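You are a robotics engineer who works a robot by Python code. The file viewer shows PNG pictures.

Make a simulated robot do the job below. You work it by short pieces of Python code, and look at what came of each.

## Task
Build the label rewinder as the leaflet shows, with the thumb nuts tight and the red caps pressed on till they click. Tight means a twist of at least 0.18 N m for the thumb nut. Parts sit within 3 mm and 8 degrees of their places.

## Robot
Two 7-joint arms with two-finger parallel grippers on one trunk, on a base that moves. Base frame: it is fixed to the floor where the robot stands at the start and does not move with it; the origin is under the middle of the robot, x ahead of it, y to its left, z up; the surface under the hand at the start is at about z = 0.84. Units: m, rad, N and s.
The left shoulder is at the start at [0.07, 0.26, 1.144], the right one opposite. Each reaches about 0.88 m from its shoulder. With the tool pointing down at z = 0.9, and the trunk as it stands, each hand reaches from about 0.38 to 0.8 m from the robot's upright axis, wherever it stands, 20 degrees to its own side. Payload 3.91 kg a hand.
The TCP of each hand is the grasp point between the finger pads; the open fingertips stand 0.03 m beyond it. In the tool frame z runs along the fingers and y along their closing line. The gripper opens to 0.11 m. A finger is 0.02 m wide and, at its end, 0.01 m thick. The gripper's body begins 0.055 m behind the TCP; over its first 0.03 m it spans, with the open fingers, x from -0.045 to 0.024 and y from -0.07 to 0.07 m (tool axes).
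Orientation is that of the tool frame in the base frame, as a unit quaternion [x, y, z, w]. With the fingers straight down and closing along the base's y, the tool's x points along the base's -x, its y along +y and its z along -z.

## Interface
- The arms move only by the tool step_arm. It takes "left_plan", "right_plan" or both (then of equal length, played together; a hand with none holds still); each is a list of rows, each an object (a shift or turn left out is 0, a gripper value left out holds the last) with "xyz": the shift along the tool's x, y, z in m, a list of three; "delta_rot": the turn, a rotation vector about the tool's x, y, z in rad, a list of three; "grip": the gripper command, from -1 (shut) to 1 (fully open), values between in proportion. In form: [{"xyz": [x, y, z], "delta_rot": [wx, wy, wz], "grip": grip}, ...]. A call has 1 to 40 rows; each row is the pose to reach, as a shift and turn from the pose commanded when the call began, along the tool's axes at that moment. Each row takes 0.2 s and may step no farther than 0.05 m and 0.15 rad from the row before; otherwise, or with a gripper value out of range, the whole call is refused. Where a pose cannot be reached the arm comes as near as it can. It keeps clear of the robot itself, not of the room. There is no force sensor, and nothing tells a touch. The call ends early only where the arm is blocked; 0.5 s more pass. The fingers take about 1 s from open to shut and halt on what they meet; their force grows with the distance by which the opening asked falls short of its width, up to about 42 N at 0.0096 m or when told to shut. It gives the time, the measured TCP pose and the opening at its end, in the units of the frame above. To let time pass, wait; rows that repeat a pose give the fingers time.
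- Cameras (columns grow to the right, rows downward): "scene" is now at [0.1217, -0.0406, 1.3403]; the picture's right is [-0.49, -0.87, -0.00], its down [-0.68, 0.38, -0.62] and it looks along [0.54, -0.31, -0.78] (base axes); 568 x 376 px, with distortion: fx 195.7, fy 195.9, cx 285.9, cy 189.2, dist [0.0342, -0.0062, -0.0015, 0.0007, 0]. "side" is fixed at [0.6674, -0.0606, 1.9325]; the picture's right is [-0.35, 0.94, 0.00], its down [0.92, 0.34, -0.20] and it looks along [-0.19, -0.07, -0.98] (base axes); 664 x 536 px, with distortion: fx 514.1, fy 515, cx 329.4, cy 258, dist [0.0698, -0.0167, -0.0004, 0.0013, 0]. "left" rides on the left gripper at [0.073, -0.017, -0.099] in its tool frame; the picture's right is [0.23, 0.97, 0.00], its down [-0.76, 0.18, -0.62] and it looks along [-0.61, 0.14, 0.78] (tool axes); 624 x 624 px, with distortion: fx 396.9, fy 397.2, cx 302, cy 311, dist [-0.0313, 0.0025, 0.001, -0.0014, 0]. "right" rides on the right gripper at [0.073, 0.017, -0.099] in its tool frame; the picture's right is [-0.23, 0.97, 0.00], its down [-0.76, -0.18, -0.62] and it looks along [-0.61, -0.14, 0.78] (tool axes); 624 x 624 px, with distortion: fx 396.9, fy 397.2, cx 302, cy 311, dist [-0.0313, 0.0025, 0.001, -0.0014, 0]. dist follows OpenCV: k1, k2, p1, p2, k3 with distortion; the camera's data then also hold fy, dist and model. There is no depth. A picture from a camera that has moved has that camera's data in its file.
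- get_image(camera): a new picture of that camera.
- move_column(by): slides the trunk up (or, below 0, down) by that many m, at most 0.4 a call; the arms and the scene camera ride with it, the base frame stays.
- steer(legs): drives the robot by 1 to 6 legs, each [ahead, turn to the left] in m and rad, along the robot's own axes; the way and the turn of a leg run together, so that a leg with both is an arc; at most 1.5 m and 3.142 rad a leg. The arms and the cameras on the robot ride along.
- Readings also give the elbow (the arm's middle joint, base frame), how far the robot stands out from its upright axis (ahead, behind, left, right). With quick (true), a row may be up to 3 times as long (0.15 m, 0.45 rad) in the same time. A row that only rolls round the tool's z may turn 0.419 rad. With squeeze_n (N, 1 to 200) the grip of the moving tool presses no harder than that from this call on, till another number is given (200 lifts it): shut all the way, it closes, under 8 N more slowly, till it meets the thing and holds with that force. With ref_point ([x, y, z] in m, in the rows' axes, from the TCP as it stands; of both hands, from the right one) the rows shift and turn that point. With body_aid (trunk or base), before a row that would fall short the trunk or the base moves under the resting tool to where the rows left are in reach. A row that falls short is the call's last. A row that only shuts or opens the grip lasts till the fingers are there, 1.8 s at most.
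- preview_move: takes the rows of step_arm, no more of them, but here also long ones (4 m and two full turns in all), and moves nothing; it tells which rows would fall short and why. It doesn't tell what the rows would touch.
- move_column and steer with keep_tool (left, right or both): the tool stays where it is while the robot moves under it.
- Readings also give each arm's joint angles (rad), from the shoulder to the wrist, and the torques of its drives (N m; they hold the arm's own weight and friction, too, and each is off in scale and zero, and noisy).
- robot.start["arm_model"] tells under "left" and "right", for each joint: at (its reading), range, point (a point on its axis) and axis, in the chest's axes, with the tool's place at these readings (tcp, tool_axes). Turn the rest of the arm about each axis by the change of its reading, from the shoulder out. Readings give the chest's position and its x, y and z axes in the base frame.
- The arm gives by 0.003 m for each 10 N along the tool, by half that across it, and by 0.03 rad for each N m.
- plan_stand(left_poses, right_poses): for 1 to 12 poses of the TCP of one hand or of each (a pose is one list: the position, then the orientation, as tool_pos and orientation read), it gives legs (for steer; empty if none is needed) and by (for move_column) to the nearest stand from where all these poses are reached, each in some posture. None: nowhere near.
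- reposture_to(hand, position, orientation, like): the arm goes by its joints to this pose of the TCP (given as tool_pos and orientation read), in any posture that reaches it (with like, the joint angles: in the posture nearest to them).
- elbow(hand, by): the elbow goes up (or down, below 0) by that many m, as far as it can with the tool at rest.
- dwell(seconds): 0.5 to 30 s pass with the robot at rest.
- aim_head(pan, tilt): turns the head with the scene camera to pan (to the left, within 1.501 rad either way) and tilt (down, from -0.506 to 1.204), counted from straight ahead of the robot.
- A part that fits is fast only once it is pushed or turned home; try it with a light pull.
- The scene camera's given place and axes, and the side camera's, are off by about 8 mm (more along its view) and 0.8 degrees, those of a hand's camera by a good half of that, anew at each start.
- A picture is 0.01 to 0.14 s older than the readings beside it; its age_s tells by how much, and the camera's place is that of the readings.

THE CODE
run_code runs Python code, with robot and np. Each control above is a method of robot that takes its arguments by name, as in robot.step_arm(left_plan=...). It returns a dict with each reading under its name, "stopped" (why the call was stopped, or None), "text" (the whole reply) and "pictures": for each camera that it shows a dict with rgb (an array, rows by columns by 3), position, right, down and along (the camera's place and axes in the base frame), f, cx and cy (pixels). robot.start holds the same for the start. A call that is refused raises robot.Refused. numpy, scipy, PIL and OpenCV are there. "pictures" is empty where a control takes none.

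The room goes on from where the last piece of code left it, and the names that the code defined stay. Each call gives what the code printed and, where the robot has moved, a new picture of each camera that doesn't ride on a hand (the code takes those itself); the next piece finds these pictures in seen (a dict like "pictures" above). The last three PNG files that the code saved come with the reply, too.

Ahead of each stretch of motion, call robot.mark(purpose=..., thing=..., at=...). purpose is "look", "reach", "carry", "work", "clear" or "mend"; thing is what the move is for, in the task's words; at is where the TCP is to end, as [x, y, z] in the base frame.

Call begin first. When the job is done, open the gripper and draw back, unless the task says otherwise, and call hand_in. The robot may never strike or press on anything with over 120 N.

Request:
begin()

```text
The code runs in /workdir/runs/start0.
clock: 0.0
left_tool_pos: [0.3156, -0.0229, 1.1644]
left_orientation: [-0.001, 1.0, 0.0, 0.0]
left_width: 0.1102
left_joint angles: [2.426, 0.01, -1.477, 1.934, -1.271, 0.819, -2.616]
left_joint torques: [12.9, 6.45, 4.74, -3.64, 0.07, 0.01, 0.15]
left_elbow: [0.3139, 0.2349, 1.436]
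right_tool_pos: [0.4478, -0.4481, 1.2035]
right_orientation: [0.0, 1.0, 0.0, 0.0]
right_width: 0.1098
right_joint angles: [-0.298, 2.56, 0.393, 1.625, -1.381, 0.916, 2.082]
right_joint torques: [15.28, 9.6, 5.52, -3.56, 0.36, -0.1, -0.07]
right_elbow: [0.1902, -0.4583, 1.4434]
trunk travel left (down, up): [-0.654, 0.286]
robot x, y, heading: [-0.0013, -0.001, 0.002]
stands out: [0.5, 0.284, 0.323, 0.538]
chest position: [-0.0001, 0.0002, 1.1447]
chest axes: [[1.0, 0.0, -0.0001], [0.0, 1.0, 0.0002], [0.0001, -0.0002, 1.0]]
head pan, tilt: [-0.513, 0.899]
at 0 s; pictures: scene, side
```

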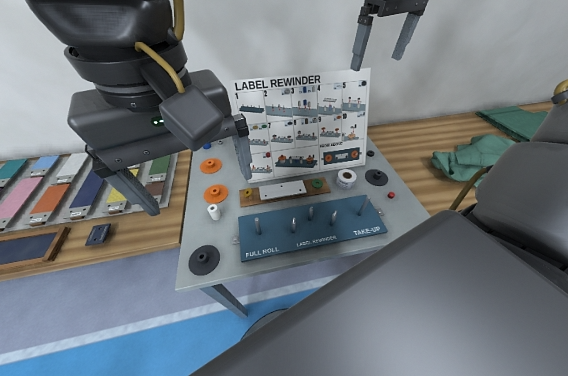

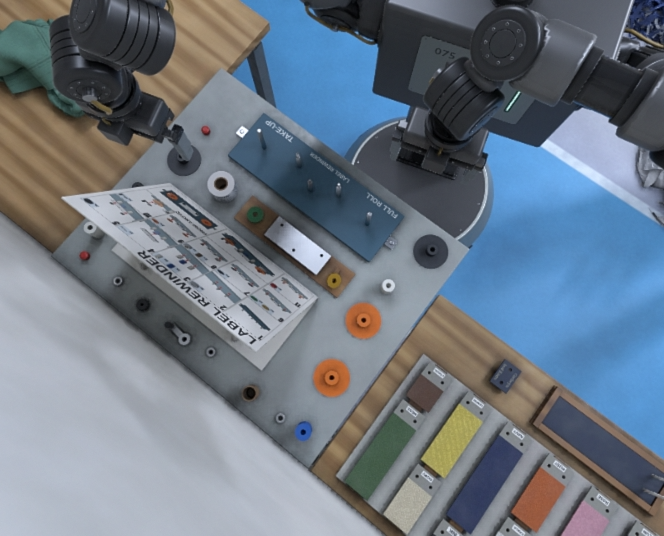

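```python
import numpy as np, cv2
from PIL import Image
print(robot.start.keys())
print(robot.start['arm_model'])
def save(p,name,crop=None,s=1):
    im=p['rgb'] if isinstance(p,dict) else p
    if crop: im=im[crop[1]:crop[3],crop[0]:crop[2]]
    im=cv2.resize(im,None,fx=s,fy=s,interpolation=cv2.INTER_CUBIC) if s!=1 else im
    Image.fromarray(im).save(name)
pics={}
for c in ['left','right','scene','side']:
    r=robot.get_image(camera=c)
    print(r.keys())
    pics[c]=r['pictures'][c]
    print({k:v for k,v in pics[c].items() if k!='rgb'})
save(pics['left'],'l.png');save(pics['right'],'r.png')
save(pics['scene'],'s.png',(170,55,440,300),4)
```

```text
dict_keys(['stopped', 'text', 'clock', 'left_tool_pos', 'left_orientation', 'left_width', 'left_joint angles', 'left_joint torques', 'left_elbow', 'right_tool_pos', 'right_orientation', 'right_width', 'right_joint angles', 'right_joint torques', 'right_elbow', 'trunk travel left (down, up)', 'robot x, y, heading', 'stands out', 'chest position', 'chest axes', 'head pan, tilt', 'pictures', 'arm_model'])
{'left': {'at': [2.42513, 0.01082, -1.4762, 1.93295, -1.27112, 0.81804, -2.61555], 'range': [[-1.15192, 2.96706], [-0.40143, 2.56563], [-2.56563, 2.56563], [0.03491, 2.51327], [-1.46608, 1.46608], [-2.00713, 2.00713], [-3.00197, 3.00197]], 'point': [[0.0698, 0.188, 0.0], [0.0698, 0.2604, 0.0], [0.1444, 0.2616, 0.0857], [0.3163, 0.2336, 0.2876], [0.2667, 0.0061, 0.2635], [0.3157, -0.0223, 0.2105], [0.3157, -0.0223, 0.1555]], 'axis': [[0.0, -1.0, 0.0002], [-0.7543, 0.0001, 0.6566], [-0.6565, -0.0109, -0.7542], [0.7516, -0.0945, -0.6529], [-0.5912, 0.3425, -0.7302], [0.5015, 0.8652, -0.0002], [-0.0003, 0.0005, 1.0]], 'slides': [False, False, False, False, False, False, False], 'tcp': [0.3158, -0.0224, 0.0205], 'tool_axes': [[-1.0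, -0.0008, -0.0003], [-0.0008, 1.0, -0.0005], [0.0003, -0.0005, -1.0]]}, 'right': {'at': [-0.2988, 2.56005, 0.392, 1.62577, -1.38003, 0.91665, 2.082], 'range': [[-1.15192, 2.96706], [-0.40143, 2.56563], [-2.56563, 2.56563], [0.03491, 2.51327], [-1.46608, 1.46608], [-2.00713, 2.00713], [-3.00197, 3.00197]], 'point': [[0.0698, -0.1876, 0.0001], [0.0698, -0.2599, 0.0001], [0.0978, -0.3223, 0.0908], [0.1922, -0.4579, 0.3001], [0.4173, -0.3934, 0.298], [0.4473, -0.447, 0.2509], [0.4473, -0.447, 0.1959]], 'axis': [[0.0, -1.0, 0.0002], [-0.9557, 0.0001, 0.2942], [0.2459, -0.5492, 0.7987], [-0.2157, 0.7723, 0.5975], [0.2974, -0.5309, 0.7936], [0.8723, 0.4889, 0.0002], [0.0001, 0.0001, -1.0]], 'slides': [False, False, False, False, False, False, False], 'tcp': [0.4474, -0.447, 0.0609], 'tool_axes': [[-1.0, 0.0004, -0.0001], [0.0004, 1.0, 0.0001], [0.0001, 0.0001, -1.0]]}}
dict_keys(['stopped', 'text', 'taken', 'pictures'])
{'position': array([ 0.2424, -0.0396,  1.2645]), 'right': array([-2.286e-01,  9.736e-01, -8.000e-04]), 'down': array([0.7618, 0.1793, 0.6224]), 'along': array([ 0.606 ,  0.1417, -0.7827]), 'f': 396.9, 'cx': 302.0, 'cy': 311.0, 'fy': 397.2, 'dist': array([-0.0313,  0.0025,  0.001 , -0.0014,  0.    ]), 'model': 'radial', 'age_s': 0.036}
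dict_keys(['stopped', 'text', 'taken', 'pictures'])
{'position': array([ 0.3748, -0.429 ,  1.3032]), 'right': array([ 2.271e-01,  9.739e-01, -9.000e-04]), 'down': array([ 0.7611, -0.177 ,  0.6239]), 'along': array([ 0.6074, -0.1424, -0.7815]), 'f': 396.9, 'cx': 302.0, 'cy': 311.0, 'fy': 397.2, 'dist': array([-0.0313,  0.0025,  0.001 , -0.0014,  0.    ]), 'model': 'radial', 'age_s': 0.023}
dict_keys(['stopped', 'text', 'taken', 'pictures'])
{'position': array([ 0.1217, -0.0406,  1.3403]), 'right': array([-4.914e-01, -8.709e-01, -1.000e-04]), 'down': array([-0.6817,  0.3847, -0.6224]), 'along': array([ 0.5421, -0.3058, -0.7827]), 'f': 195.7, 'cx': 285.9, 'cy': 189.2, 'fy': 195.9, 'dist': array([ 0.0342, -0.0062, -0.0015,  0.0007,  0.    ]), 'model': 'radial', 'age_s': 0.051}
dict_keys(['stopped', 'text', 'taken', 'pictures'])
{'position': array([ 0.6674, -0.0606,  1.9325]), 'right': array([-0.3455,  0.9384,  0.    ]), 'down': array([ 0.9188,  0.3383, -0.2033]), 'along': array([-0.1907, -0.0702, -0.9791]), 'f': 514.1, 'cx': 329.4, 'cy': 258.0, 'fy': 515.0, 'dist': array([ 0.0698, -0.0167, -0.0004,  0.0013,  0.    ]), 'model': 'radial', 'age_s': 0.113}
at 0 s; pictures: l.png, r.png, s.png
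```

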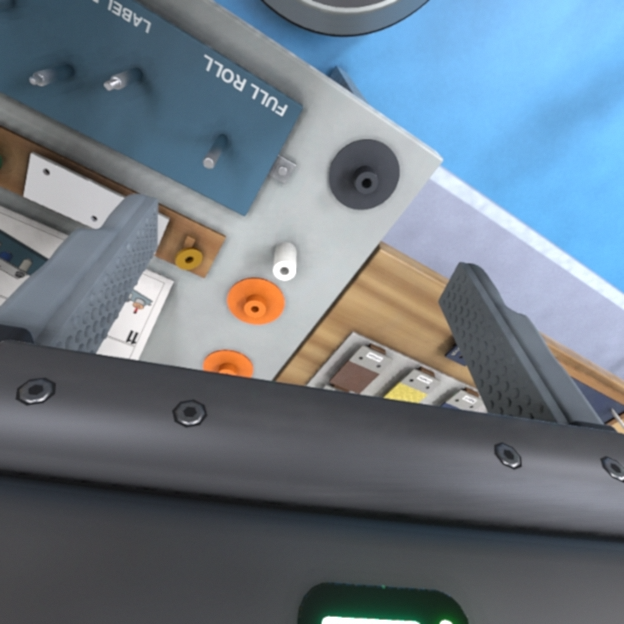

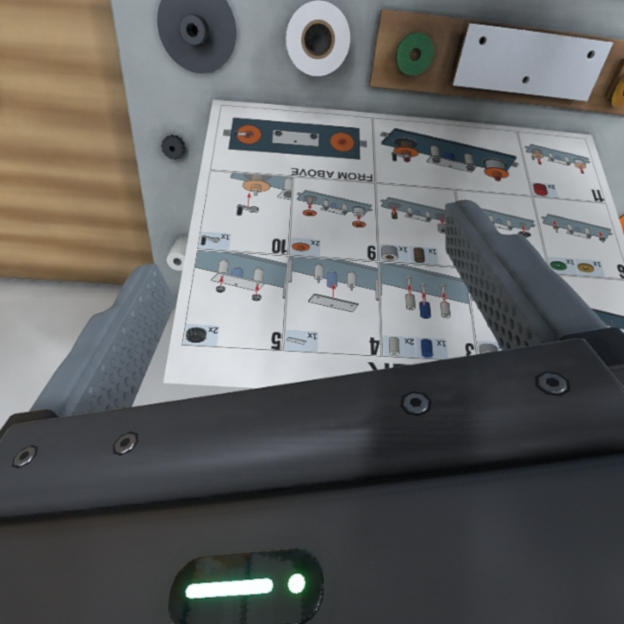

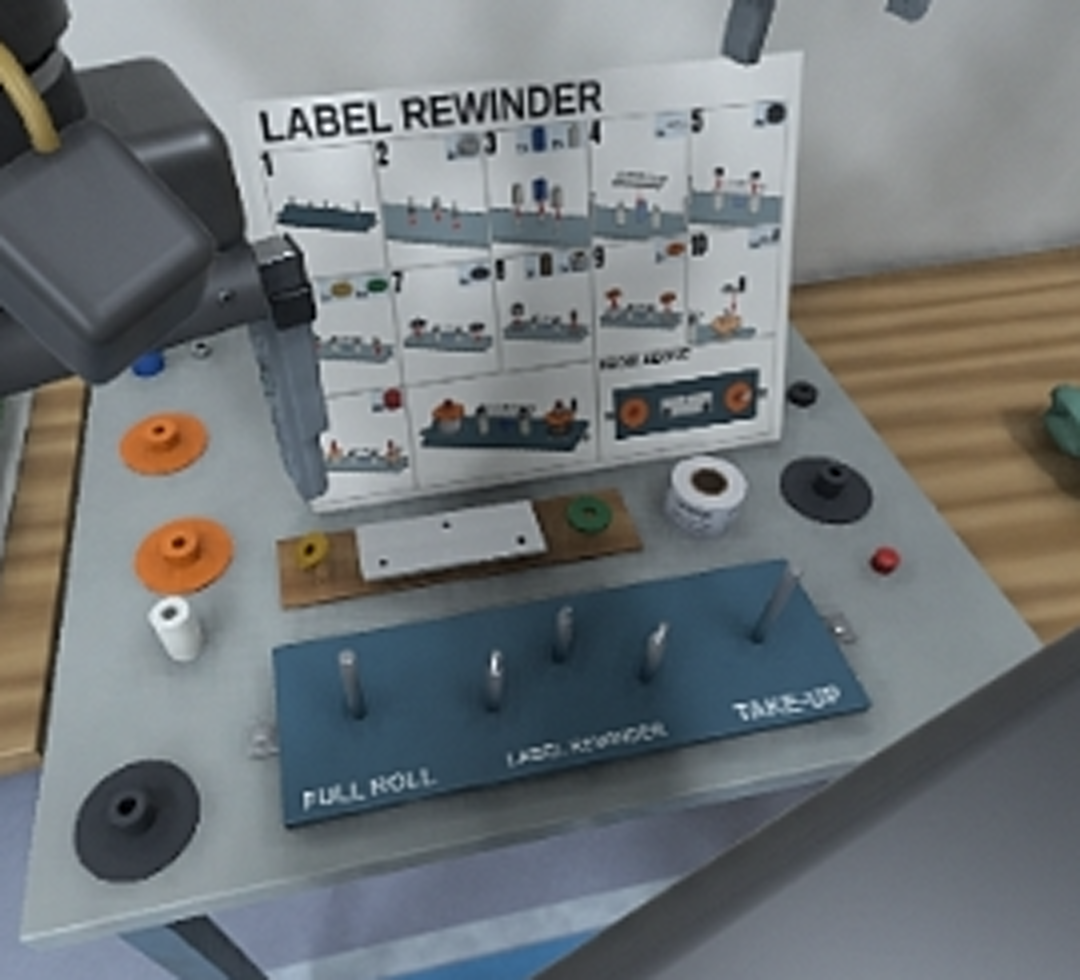

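```python
im=pics['right']['rgb'][::-1,::-1]
save(np.ascontiguousarray(im),'r.png',(0,230,470,540),3)
save(pics['side'],'s.png',(40,60,480,480),3)
im=pics['side']['rgb']
src=np.float32([[259,343],[60,195],[176,183],[319,294]])
dst=np.float32([[0,0],[1200,0],[1200,850],[0,850]])
H=cv2.getPerspectiveTransform(src,dst)
Image.fromarray(cv2.warpPerspective(im,H,(1200,850),flags=cv2.INTER_CUBIC)).save('w.png')
```

```text
at 0 s; pictures: r.png, s.png, w.png
```

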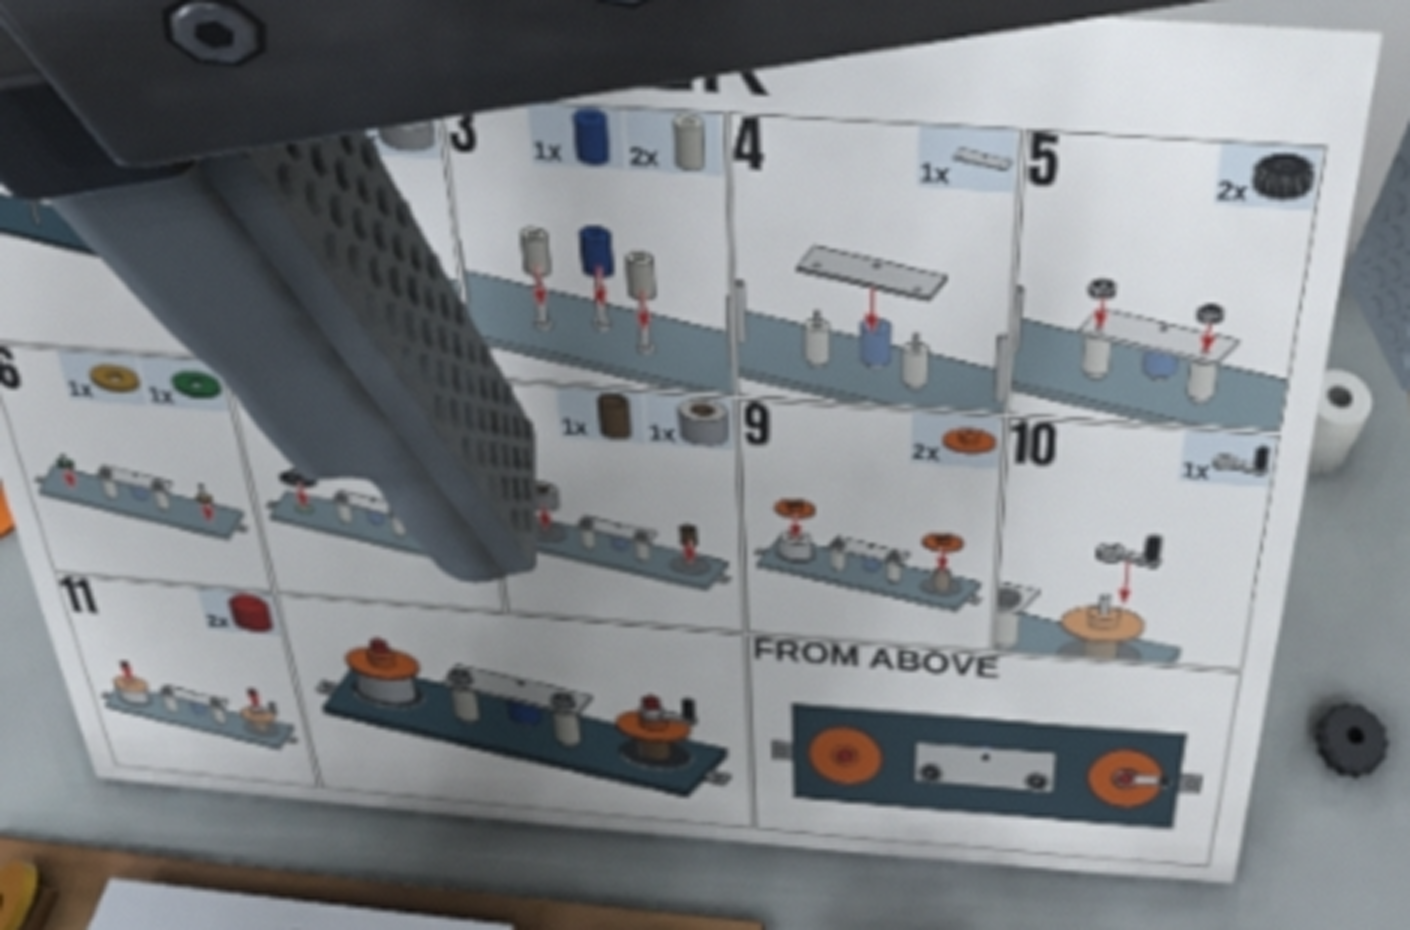

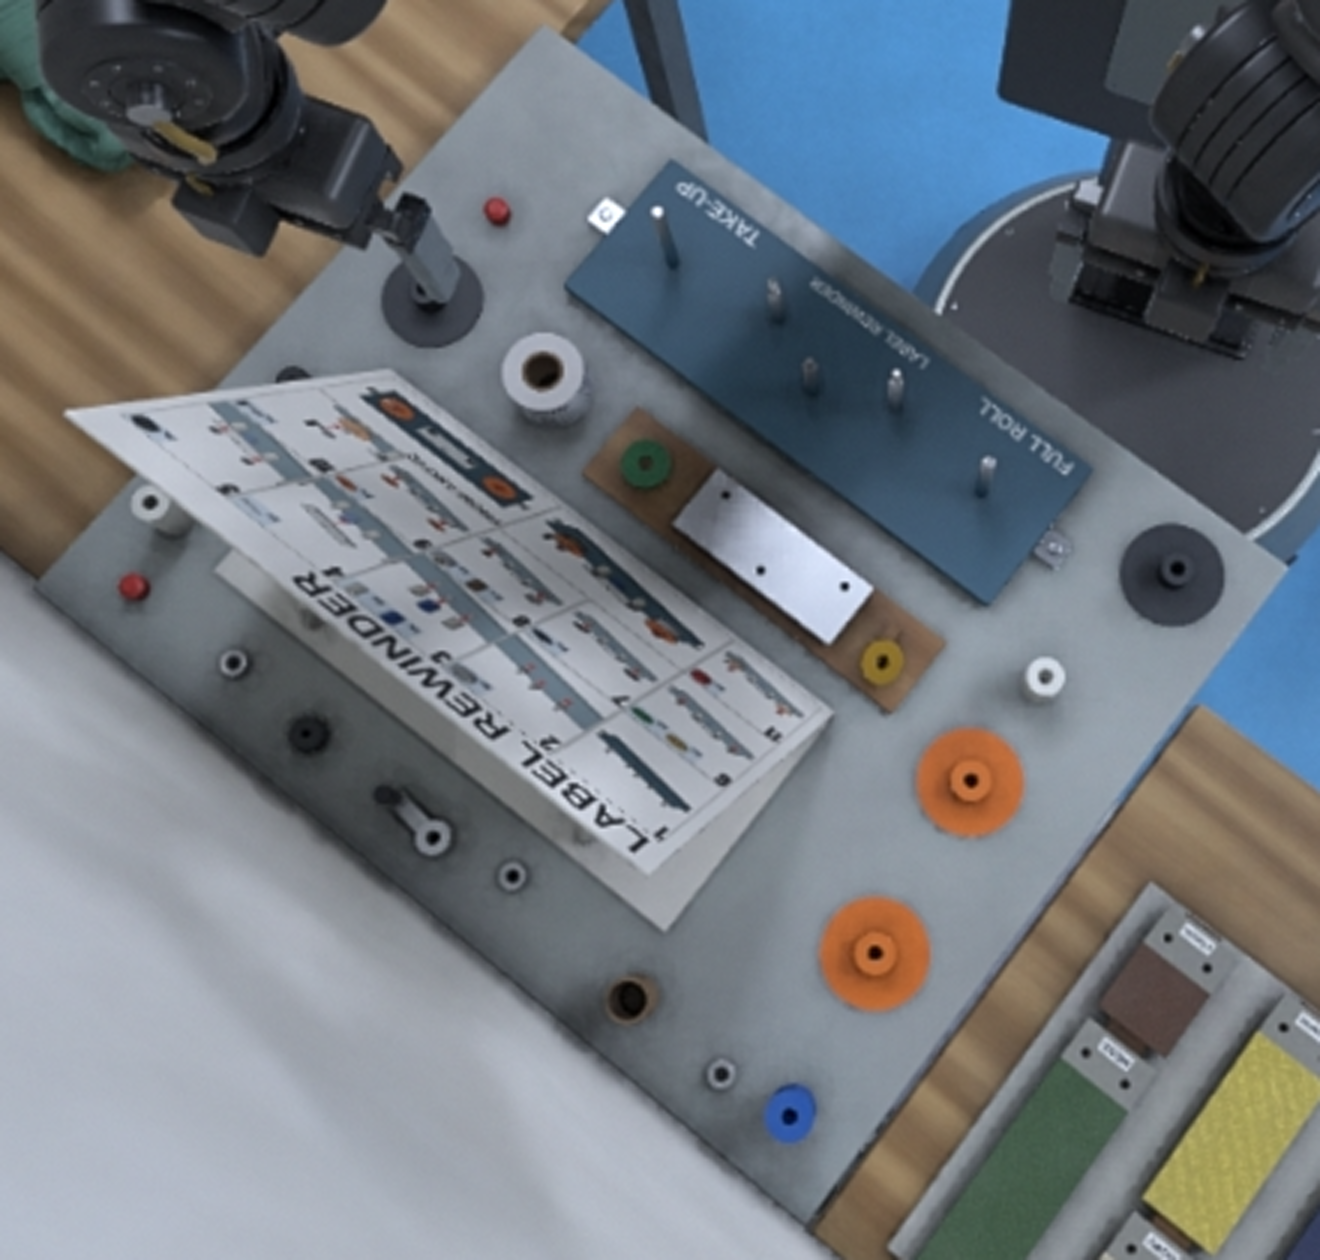

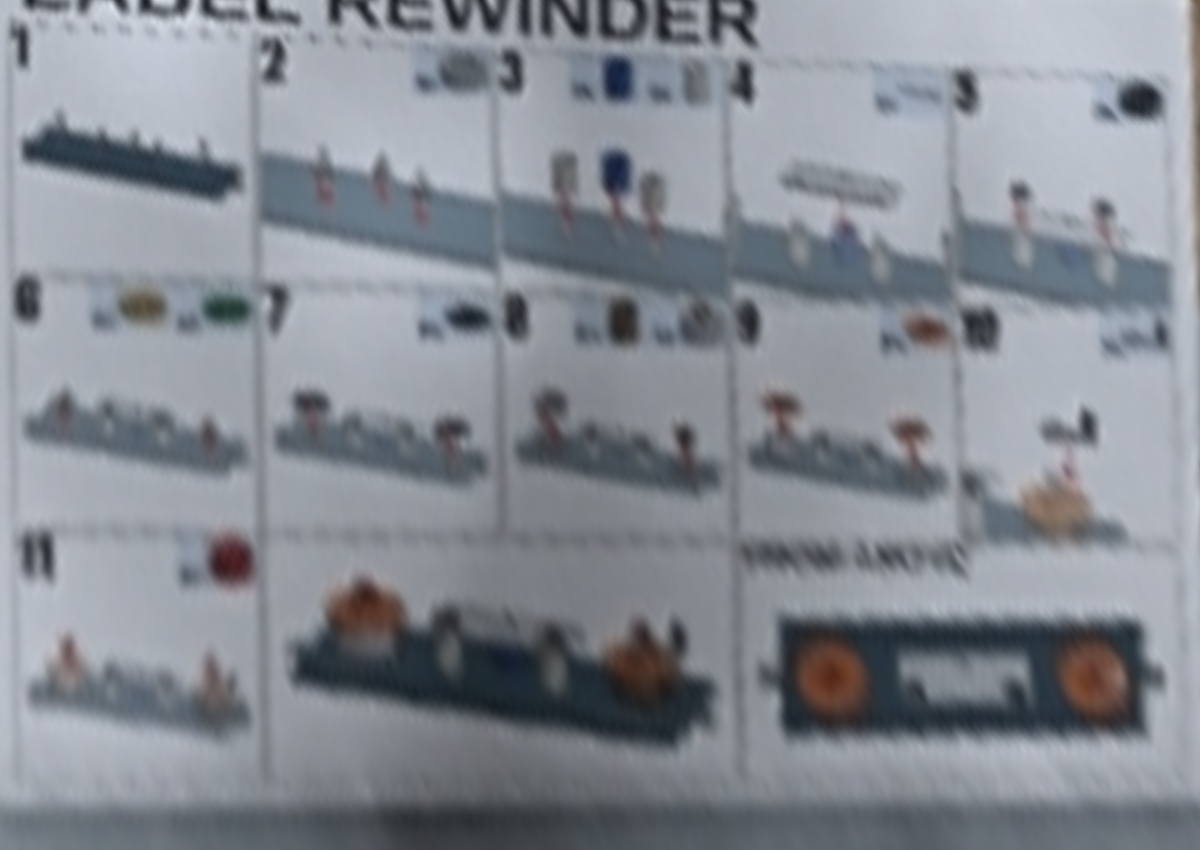

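```python
from scipy.spatial.transform import Rotation as Rot
def Kof(p): return np.array([[p['f'],0,p['cx']],[0,p['fy'],p['cy']],[0,0,1.]])
def Rof(p):
    M=np.array([p['right'],p['down'],p['along']]).T
    u,s,vt=np.linalg.svd(M); return u@vt
def ray(p,uv):
    x=cv2.undistortPoints(np.array([[uv]],float),Kof(p),np.array(p['dist']))[0,0]
    d=Rof(p)@np.array([x[0],x[1],1.]); return np.array(p['position']),d/np.linalg.norm(d)
def onz(p,uv,z):
    o,d=ray(p,uv); return o+d*(z-o[2])/d[2]
def proj(p,X):
    X=np.atleast_2d(np.array(X,float)); Xc=(X-p['position'])@Rof(p)
    return cv2.projectPoints(Xc,np.zeros(3),np.zeros(3),Kof(p),np.array(p['dist']))[0][:,0,:]
def tri(obs):
    A=np.zeros((3,3));b=np.zeros(3);L=[]
    for p,uv in obs:
        o,d=ray(p,uv);M=np.eye(3)-np.outer(d,d);A+=M;b+=M@o;L.append((o,M))
    X=np.linalg.solve(A,b);return X,[round(np.linalg.norm(M@(X-o))*1000,1) for o,M in L]
np.set_printoptions(precision=4,suppress=True,linewidth=150)
S=pics['side'];C=pics['scene'];L=pics['left'];R=pics['right']
sd=lambda x,y:(40+(x+.5)/3-.5,60+(y+.5)/3-.5)
sc=lambda x,y:(170+(x+.5)/4-.5,55+(y+.5)/4-.5)
for n,uv in dict(c1=(548,28),c2=(1288,567),c3=(812,1222),c4=(36,583),b1=(672,160),b2=(1092,468),b3=(987,603),b4=(567,288),
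   red1=(497,210),red2=(134,586),sp1=(233,662),sp2=(512,876),sp3=(721,1074),nut1=(309,733),nut2=(292,378),crank=(432,838),crankh=(386,796),core=(630,1000),blue=(789,1117),or1=(875,953),or2=(970,781),w1=(1045,677),w2=(150,502),d1=(1172,574),d2=(432,298),roll=(543,372),green=(645,463),yel=(882,662),
   pinR=(672,262),pinL=(985,490),pinA=(777,315),pinB=(811,388),pinC=(895,405),lf1=(390,370),lf2=(832,712),lb1=(216,570),lb2=(667,929)).items():
    print(n,onz(S,sd(*uv),0.84))
print('top L',tri([(S,sd(648,873)),(C,sc(240,100))]))
print('top R',tri([(S,sd(66,412)),(C,sc(803,52)),(R,(164,382))]))
print('bot R',tri([(S,sd(390,370)),(C,sc(782,440)),(R,(213,99))]))
print('bot L',tri([(S,sd(832,712)),(C,sc(312,512)),(L,(173,281))]))
print('corner',tri([(S,sd(1288,567)),(C,sc(22,937)),(L,(442,159))]))
print('pinL top',tri([(S,sd(989,462)),(C,sc(347,657)),(L,(209,162))]))
print('pinR top',tri([(S,sd(657,212)),(C,sc(796,571))]))
print('dark top',tri([(S,sd(1178,568)),(C,sc(127,806)),(L,(366,183))]))
print('white top',tri([(S,sd(1045,677)),(C,sc(170,612)),(L,(284,271))]))
print('orange top',tri([(S,sd(970,781)),(C,sc(179,543)),(L,(255,309))]))
print('yel',tri([(S,sd(882,662)),(C,sc(310,550)),(L,(188,259))]))
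print('green',tri([(S,sd(645,463)),(C,sc(589,513)),(R,(415,54))]))
print('roll',tri([(S,sd(541,371)),(C,sc(709,481)),(R,(318,38))]))
print('plate hole',tri([(S,sd(725,495)),(C,sc(521,540)),(R,(482,41))]))
print('plate hole',tri([(S,sd(845,586)),(C,sc(383,562)),(R,(591,55))]))
print('plate hole',tri([(S,sd(760,570)),(C,sc(446,525)),(R,(526,80))]))
save(pics['left'],'l.png',(0,0,450,400),3)
save(pics['right'],'r.png',(130,0,624,300),3)
```

```text
c1 [ 0.121  -0.5268  0.84  ]
c2 [0.3308 0.1376 0.84  ]
c3 [ 0.8642 -0.0286  0.84  ]
c4 [ 0.6518 -0.6994  0.84  ]
b1 [ 0.189  -0.3973  0.84  ]
b2 [ 0.3089 -0.0183  0.84  ]
b3 [ 0.4307 -0.0571  0.84  ]
b4 [ 0.3125 -0.4331  0.84  ]
red1 [ 0.2732 -0.5061  0.84  ]
red2 [ 0.6302 -0.6346  0.84  ]
sp1 [ 0.6563 -0.5462  0.84  ]
sp2 [ 0.7268 -0.3029  0.84  ]
sp3 [ 0.7988 -0.119   0.84  ]
nut1 [ 0.6841 -0.4752  0.84  ]
nut2 [ 0.4487 -0.5952  0.84  ]
crank [ 0.7218 -0.3652  0.84  ]
crankh [ 0.7061 -0.4069  0.84  ]
core [ 0.7755 -0.1949  0.84  ]
blue [ 0.8086 -0.0662  0.84  ]
or1 [ 0.6889 -0.0485  0.84  ]
or2 [ 0.5555 -0.0261  0.84  ]
w1 [ 0.4672 -0.0004  0.84  ]
w2 [ 0.5701 -0.6508  0.84  ]
d1 [0.3644 0.0611 0.84  ]
d2 [ 0.3551 -0.5242  0.84  ]
roll [ 0.3799 -0.4247  0.84  ]
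green [ 0.4187 -0.3279  0.84  ]
yel [ 0.4974 -0.1134  0.84  ]
pinR [ 0.2658 -0.367   0.84  ]
pinL [ 0.3516 -0.0864  0.84  ]
pinA [ 0.2776 -0.2778  0.84  ]
pinB [ 0.3224 -0.2338  0.84  ]
pinC [ 0.3132 -0.1706  0.84  ]
lf1 [ 0.4179 -0.5308  0.84  ]
lf2 [ 0.5434 -0.1345  0.84  ]
lb1 [ 0.5996 -0.5857  0.84  ]
lb2 [ 0.7233 -0.1888  0.84  ]
top L (array([ 0.6859, -0.1812,  1.1056]), [np.float64(3.6), np.float64(3.6)])
top R (array([ 0.5639, -0.5749,  1.1056]), [np.float64(2.9), np.float64(3.6), np.float64(5.7)])
bot R (array([ 0.4251, -0.5327,  0.8479]), [np.float64(7.5), np.float64(3.2), np.float64(9.9)])
bot L (array([ 0.5455, -0.1337,  0.8558]), [np.float64(0.4), np.float64(3.1), np.float64(3.2)])
corner (array([0.3349, 0.1315, 0.8481]), [np.float64(4.7), np.float64(4.1), np.float64(1.0)])
pinL top (array([ 0.3603, -0.0907,  0.936 ]), [np.float64(2.6), np.float64(4.1), np.float64(2.3)])
pinR top (array([ 0.2729, -0.3618,  0.943 ]), [np.float64(0.7), np.float64(0.7)])
dark top (array([0.3688, 0.0565, 0.8723]), [np.float64(3.7), np.float64(3.9), np.float64(1.8)])
white top (array([ 0.4772, -0.006 ,  0.8925]), [np.float64(2.7), np.float64(4.5), np.float64(2.6)])
orange top (array([ 0.5583, -0.0286,  0.8654]), [np.float64(1.7), np.float64(4.6), np.float64(3.5)])
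yel (array([ 0.5016, -0.1144,  0.8669]), [np.float64(2.3), np.float64(4.1), np.float64(3.2)])
green (array([ 0.4303, -0.3284,  0.8588]), [np.float64(8.9), np.float64(1.4), np.float64(9.7)])
roll (array([ 0.3967, -0.4171,  0.881 ]), [np.float64(7.7), np.float64(1.3), np.float64(8.6)])
plate hole (array([ 0.4331, -0.2656,  0.859 ]), [np.float64(9.3), np.float64(1.1), np.float64(9.8)])
plate hole (array([ 0.4664, -0.1613,  0.8597]), [np.float64(9.7), np.float64(1.3), np.float64(9.9)])
plate hole (array([ 0.4758, -0.2218,  0.8593]), [np.float64(9.0), np.float64(1.4), np.float64(9.8)])
at 0 s; pictures: l.png, r.png
```

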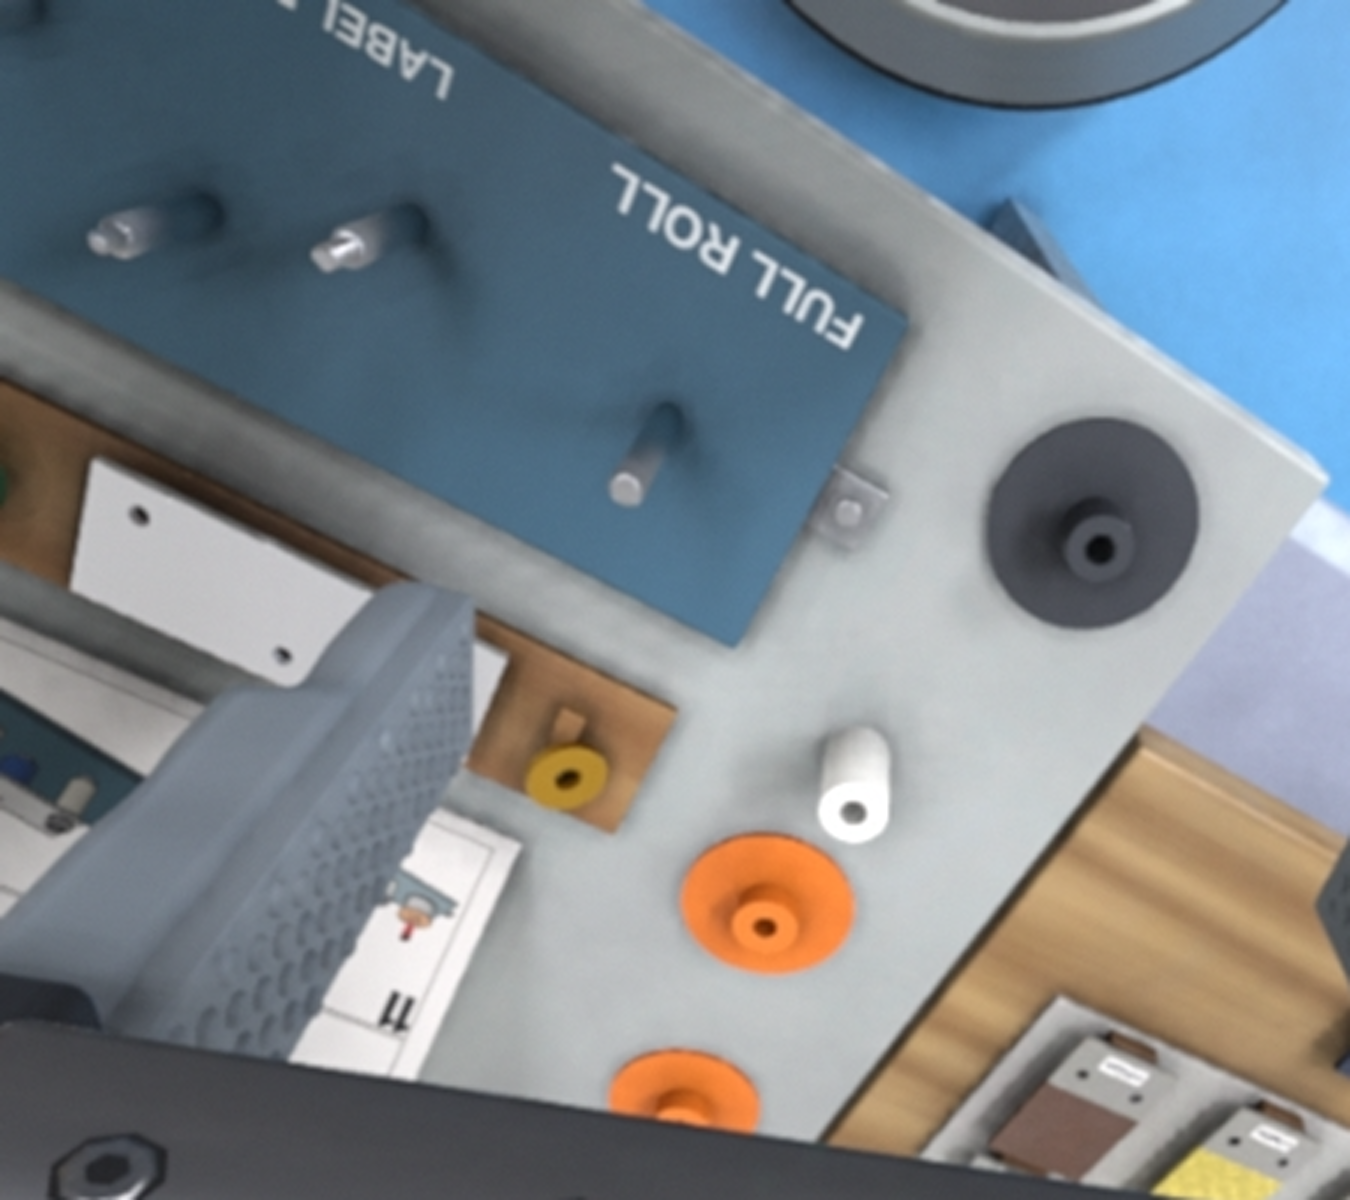

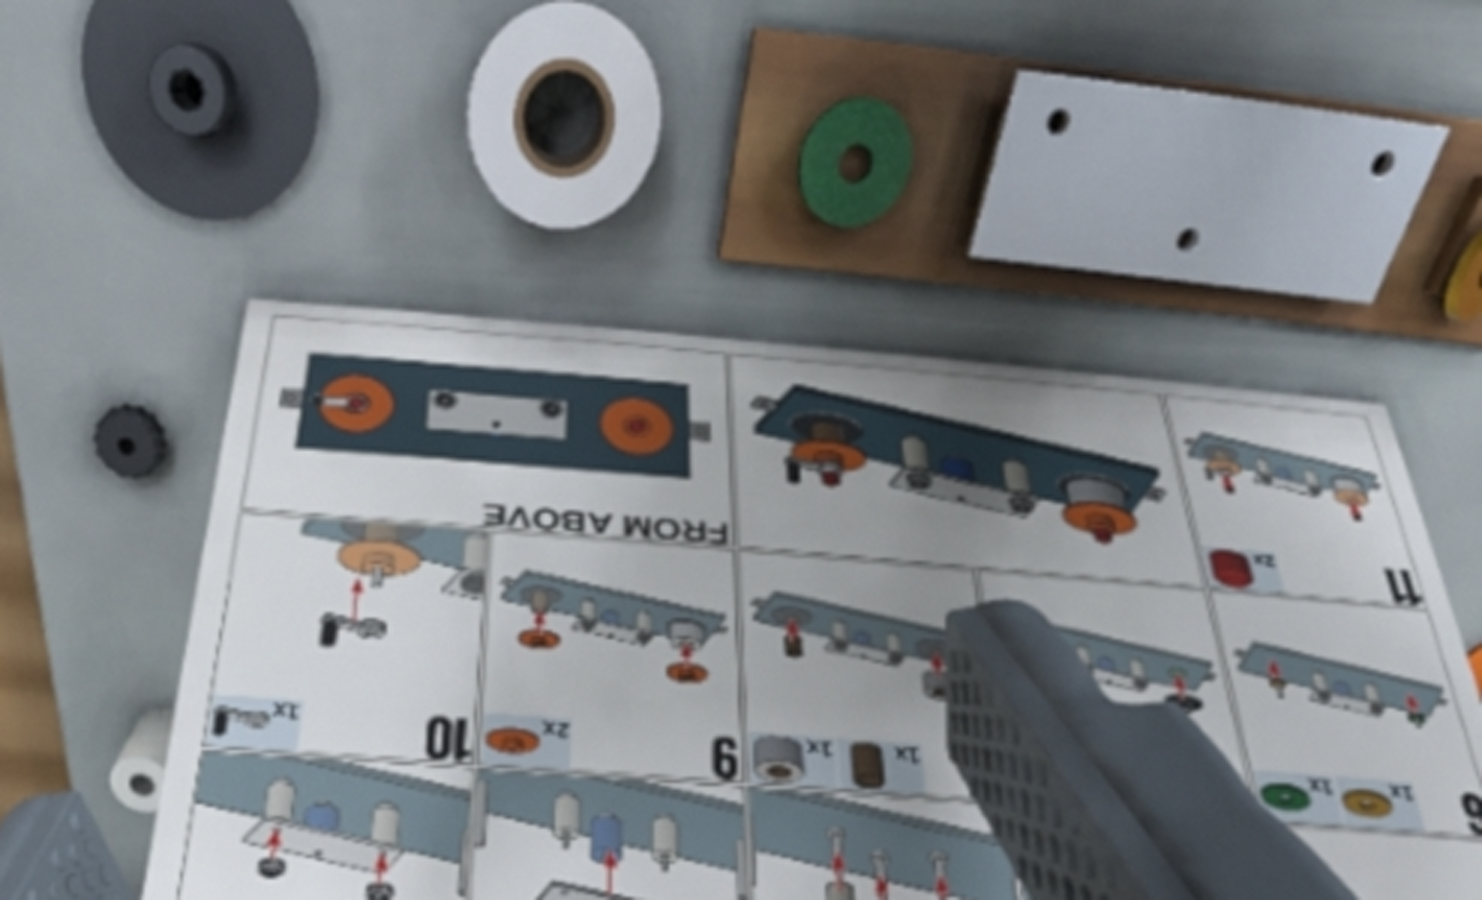

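```python
import time
save(S,'s.png',(280,0,664,280),4)
save(S,'s2.png',(0,0,300,260),4)
save(C,'c.png',None,2.6)
print([m for m in dir(robot) if not m.startswith('_')])
```

```text
['Refused', 'start']
at 0 s; pictures: s.png, s2.png, c.png
```

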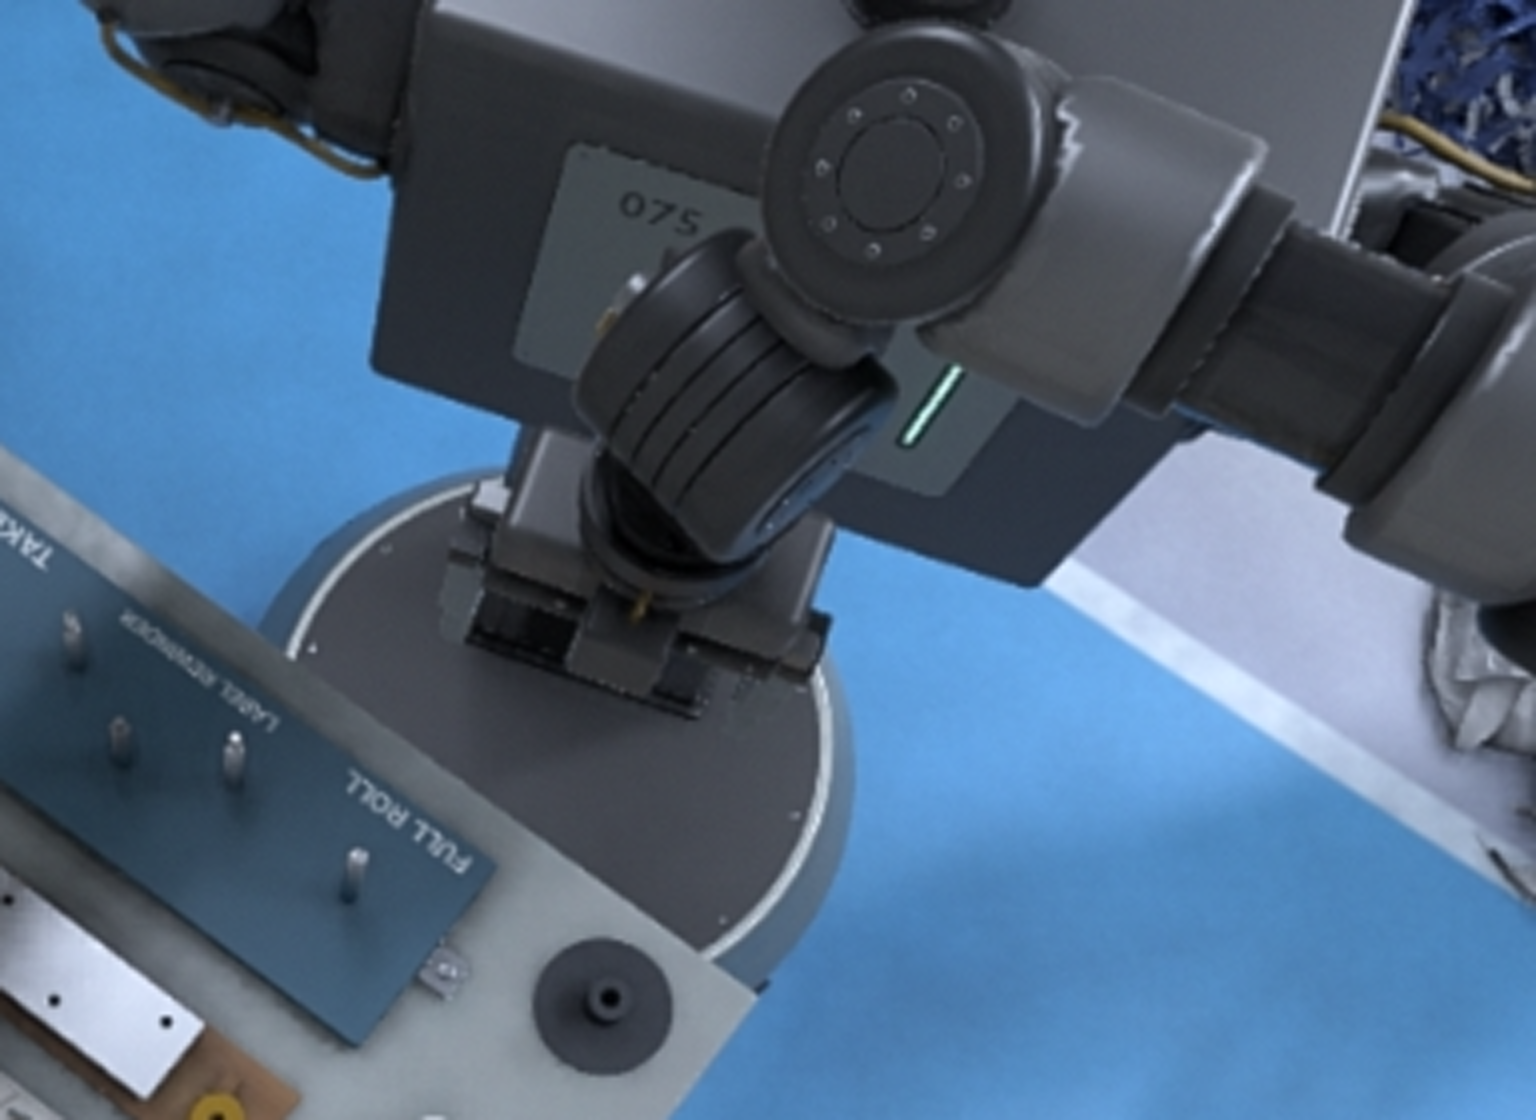

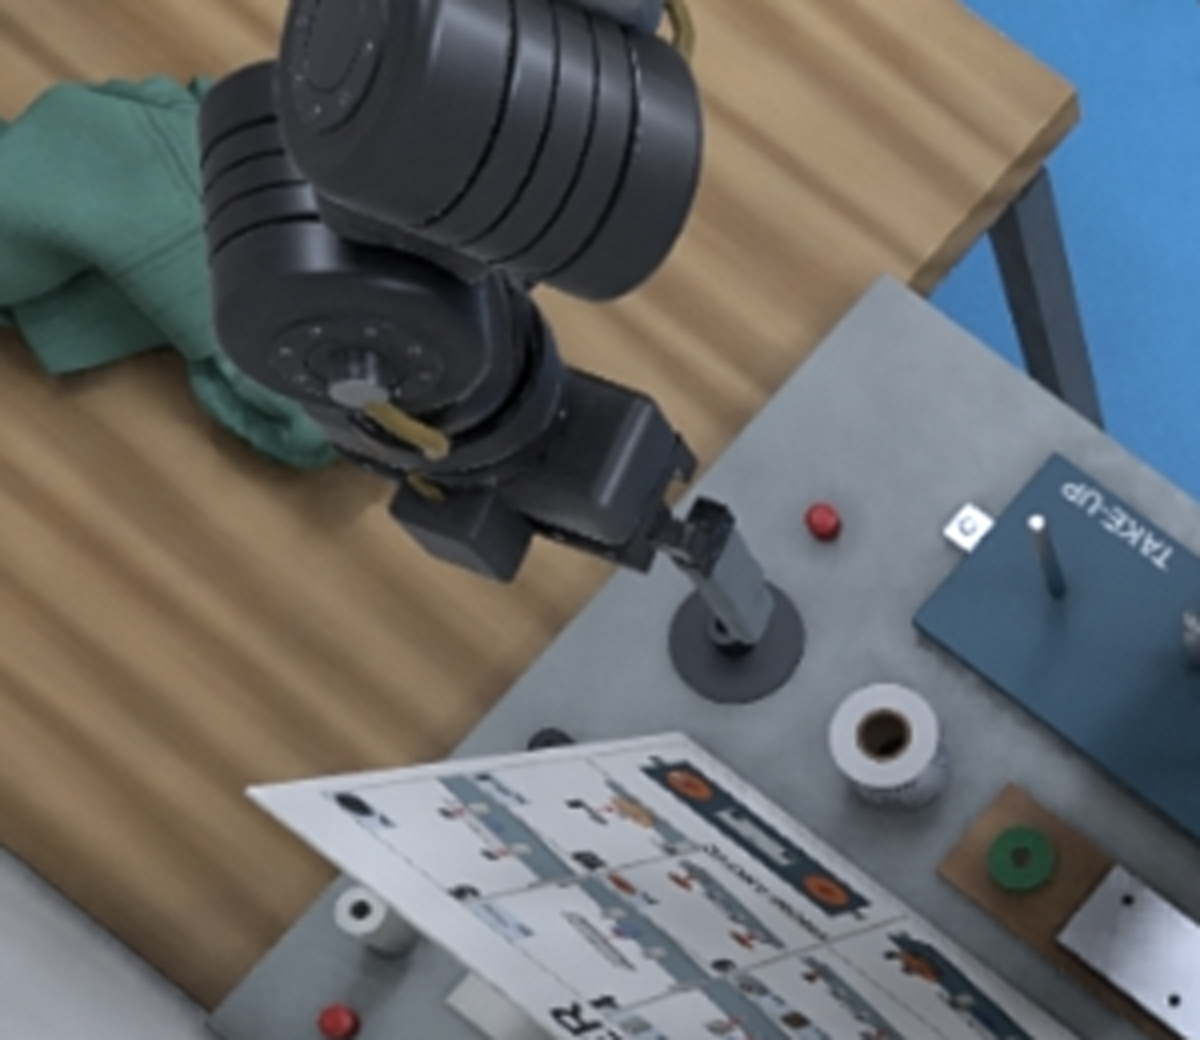

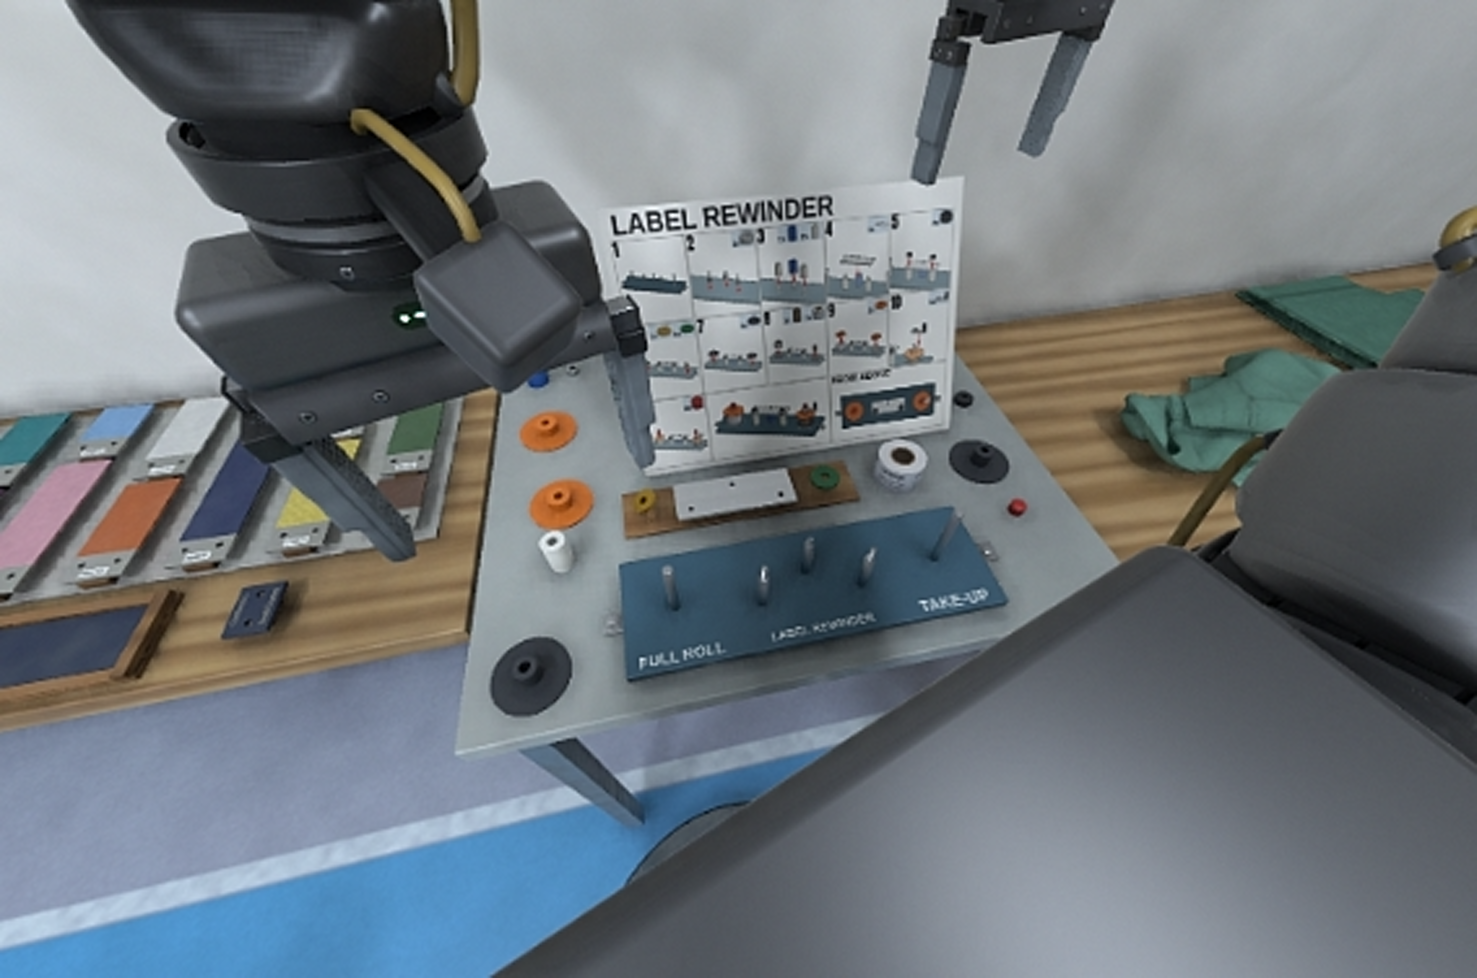

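```python
from scipy.optimize import least_squares, minimize
from scipy import ndimage as ndi
th=np.radians(-17.5)
U=np.array([np.cos(th),np.sin(th),0]);V=np.array([-np.sin(th),np.cos(th),0]);Z=np.array([0,0,1.])
RT=np.array([U,V,Z]).T
T2B=lambda p:np.array(p,float)@RT.T
B2T=lambda p:np.array(p,float)@RT
def avg(c,n=6):
    ps=[robot.get_image(camera=c)['pictures'][c] for i in range(n)]
    p=dict(ps[0]);p['rgbf']=np.mean([q['rgb'].astype(float) for q in ps],0);p['rgb']=p['rgbf'].round().astype(np.uint8)
    print(c,np.std([q['rgb'].astype(float) for q in ps],0).mean())
    return p
S=avg('side');C=avg('scene');L=avg('left');R=avg('right')
def warp(p,X):
    uv=proj(p,X.reshape(-1,3)).reshape(X.shape[0],X.shape[1],2).astype(np.float32)
    return cv2.remap(p['rgb'],uv[...,0],uv[...,1],cv2.INTER_CUBIC)
vv,zz=np.meshgrid(np.linspace(0.4,-0.7,550),np.linspace(1.45,0.8,325))
rows=[]
for u in [0.85,0.92]:
    X=T2B(np.stack([np.full_like(vv,u),vv,zz],-1))
    a=warp(S,X).astype(float).mean(-1);b=warp(C,X).astype(float).mean(-1)
    f=lambda a:np.clip(128+(ndi.gaussian_filter(a,1.5)-ndi.gaussian_filter(a,25))*12,0,255)
    rows.append(np.hstack([f(a),f(b)]))
Image.fromarray(np.vstack(rows).astype(np.uint8)).save('w.png')
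for uv in [(373,92.5),(538.75,147),(389,0)]:
    o,d=ray(S,uv)
    for y in [-0.188,0.188]:
        print(uv,o+d*(y-o[1])/d[1])
for uv in [(345,155),(494,195),(400,117),(476,243)]:
    print([onz(S,uv,z) for z in (0.05,0.15,0.25)])
print('bench',B2T(tri([(S,(440,296)),(C,(180,243)),(L,(381,243))])[0]))
print('bench R corner',B2T(onz(S,(269,24),0.8)),B2T(onz(S,(0,211),0.8)),B2T(onz(C,(370,126),0.8)),B2T(onz(C,(550,102),0.8)))
print('leg foot',B2T(onz(C,(245,317),0)))
```

```text
side 0.6752814463435833
scene 0.6714325814674765
left 4.452124847411394
right 7.654592913491734
(373, 92.5) [ 0.0092 -0.188   0.7588]
(373, 92.5) [1.9517 0.188  4.2229]
(538.75, 147) [ 0.9526 -0.188   2.4415]
(538.75, 147) [0.1109 0.188  0.9392]
(389, 0) [-0.0006 -0.188   1.072 ]
(389, 0) [1.9708 0.188  3.6117]
[array([-0.1035, -0.2799,  0.05  ]), array([-0.0626, -0.2682,  0.15  ]), array([-0.0216, -0.2566,  0.25  ])]
[array([-0.1447,  0.3072,  0.05  ]), array([-0.1015,  0.2876,  0.15  ]), array([-0.0584,  0.2681,  0.25  ])]
[array([-0.3262, -0.1305,  0.05  ]), array([-0.2734, -0.1268,  0.15  ]), array([-0.2207, -0.1231,  0.25  ])]
[array([0.0578, 0.2988, 0.05  ]), array([0.0901, 0.2797, 0.15  ]), array([0.1225, 0.2606, 0.25  ])]
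bench [0.3974 0.237  0.8349]
bench R corner [ 0.0978 -0.4749  0.8   ] [ 0.8356 -0.6504  0.8   ] [ 0.8358 -0.5532  0.8   ] [ 0.8215 -1.5203  0.8   ]
leg foot [0.3067 0.1995 0.    ]
at 0 s; pictures: w.png
```

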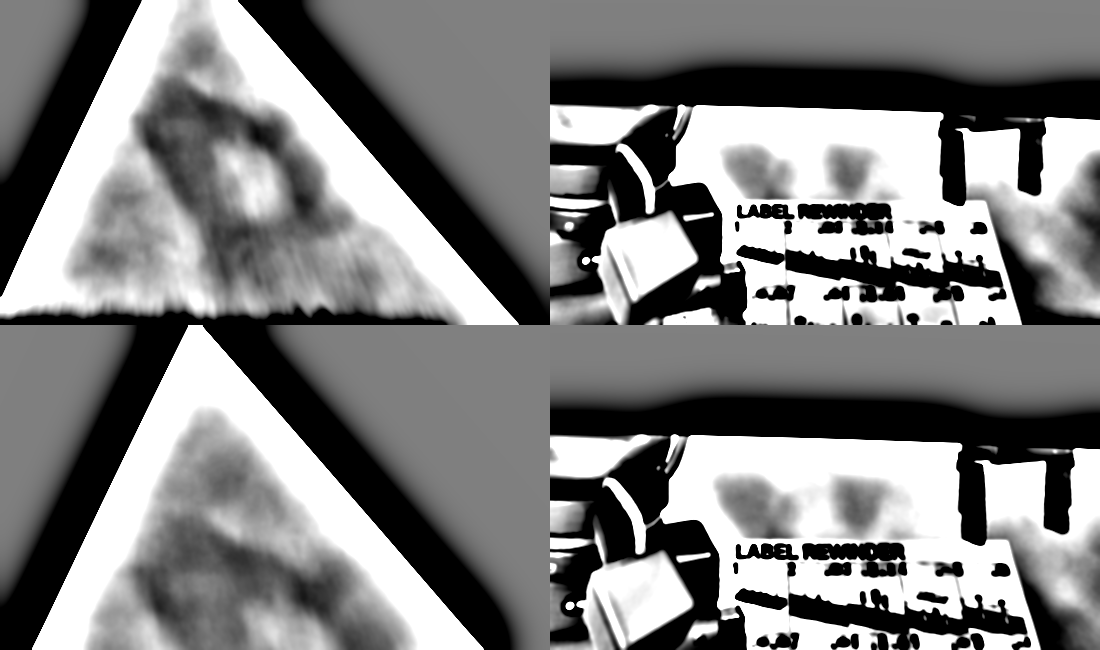

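```python
mS=np.zeros(S['rgb'].shape[:2],np.uint8);cv2.fillPoly(mS,[np.array([[1,222],[300,476],[375,534],[1,534]])],255)
mC=np.zeros(C['rgb'].shape[:2],np.uint8);cv2.fillPoly(mC,[np.array([[192,2],[354,2],[348,66],[228,77],[226,70],[212,64],[192,66]])],255)
cv2.fillPoly(mC,[np.array([[432,2],[560,2],[560,70],[545,98],[374,121],[376,68],[405,64]])],255)
def w2(p,m,X):
    uv=proj(p,X.reshape(-1,3)).reshape(X.shape[0],X.shape[1],2).astype(np.float32)
    return cv2.remap(p['rgbf'].mean(-1).astype(np.float32),uv[...,0],uv[...,1],cv2.INTER_LINEAR),cv2.remap(m,uv[...,0],uv[...,1],cv2.INTER_LINEAR)>250
def nb(a,m,s): return ndi.gaussian_filter(a*m,s)/(ndi.gaussian_filter(m*1.,s)+1e-6)
rows=[]
for u in np.arange(0.83,1.0,0.01):
    X=T2B(np.stack([np.full_like(vv,u),vv,zz],-1))
    a,ma=w2(S,mS,X);b,mb=w2(C,mC,X);m=ma&mb
    fa=nb(a,m,2)-nb(a,m,15);fb=nb(b,m,2)-nb(b,m,15)
    print(round(u,2),m.sum(),np.corrcoef(fa[m],fb[m])[0,1])
    if abs(u-.85)<1e-3 or abs(u-.9)<1e-3:
        g=lambda a,m:np.clip(128+(nb(a,m,1.5)-nb(a,m,40))*10,0,255)*m
        rows.append(np.hstack([g(a,ma),g(b,mb)]))
Image.fromarray(np.vstack(rows).astype(np.uint8)).save('w.png')
```

```text
0.83 18225 0.43561199542943074
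0.84 18607 0.8973268058774224
0.85 19020 0.621762689024321
0.86 18986 0.11888927429330008
0.87 18874 -0.08157913462119569
0.88 18753 0.11586803314045777
0.89 18721 0.32902320396322127
0.9 18685 0.30171306124649105
0.91 18642 0.12256816140646827
0.92 18599 -0.14598194870277142
0.93 18537 -0.15931313050513454
0.94 18465 0.0393260289040223
0.95 18319 0.08131201063184315
0.96 17786 0.03437537178793783
0.97 17142 -0.026154901746180056
0.98 16469 -0.04949479491095946
0.99 15762 -0.0470636524931496
1.0 15038 -0.03803638432453846
at 0 s; pictures: w.png
```

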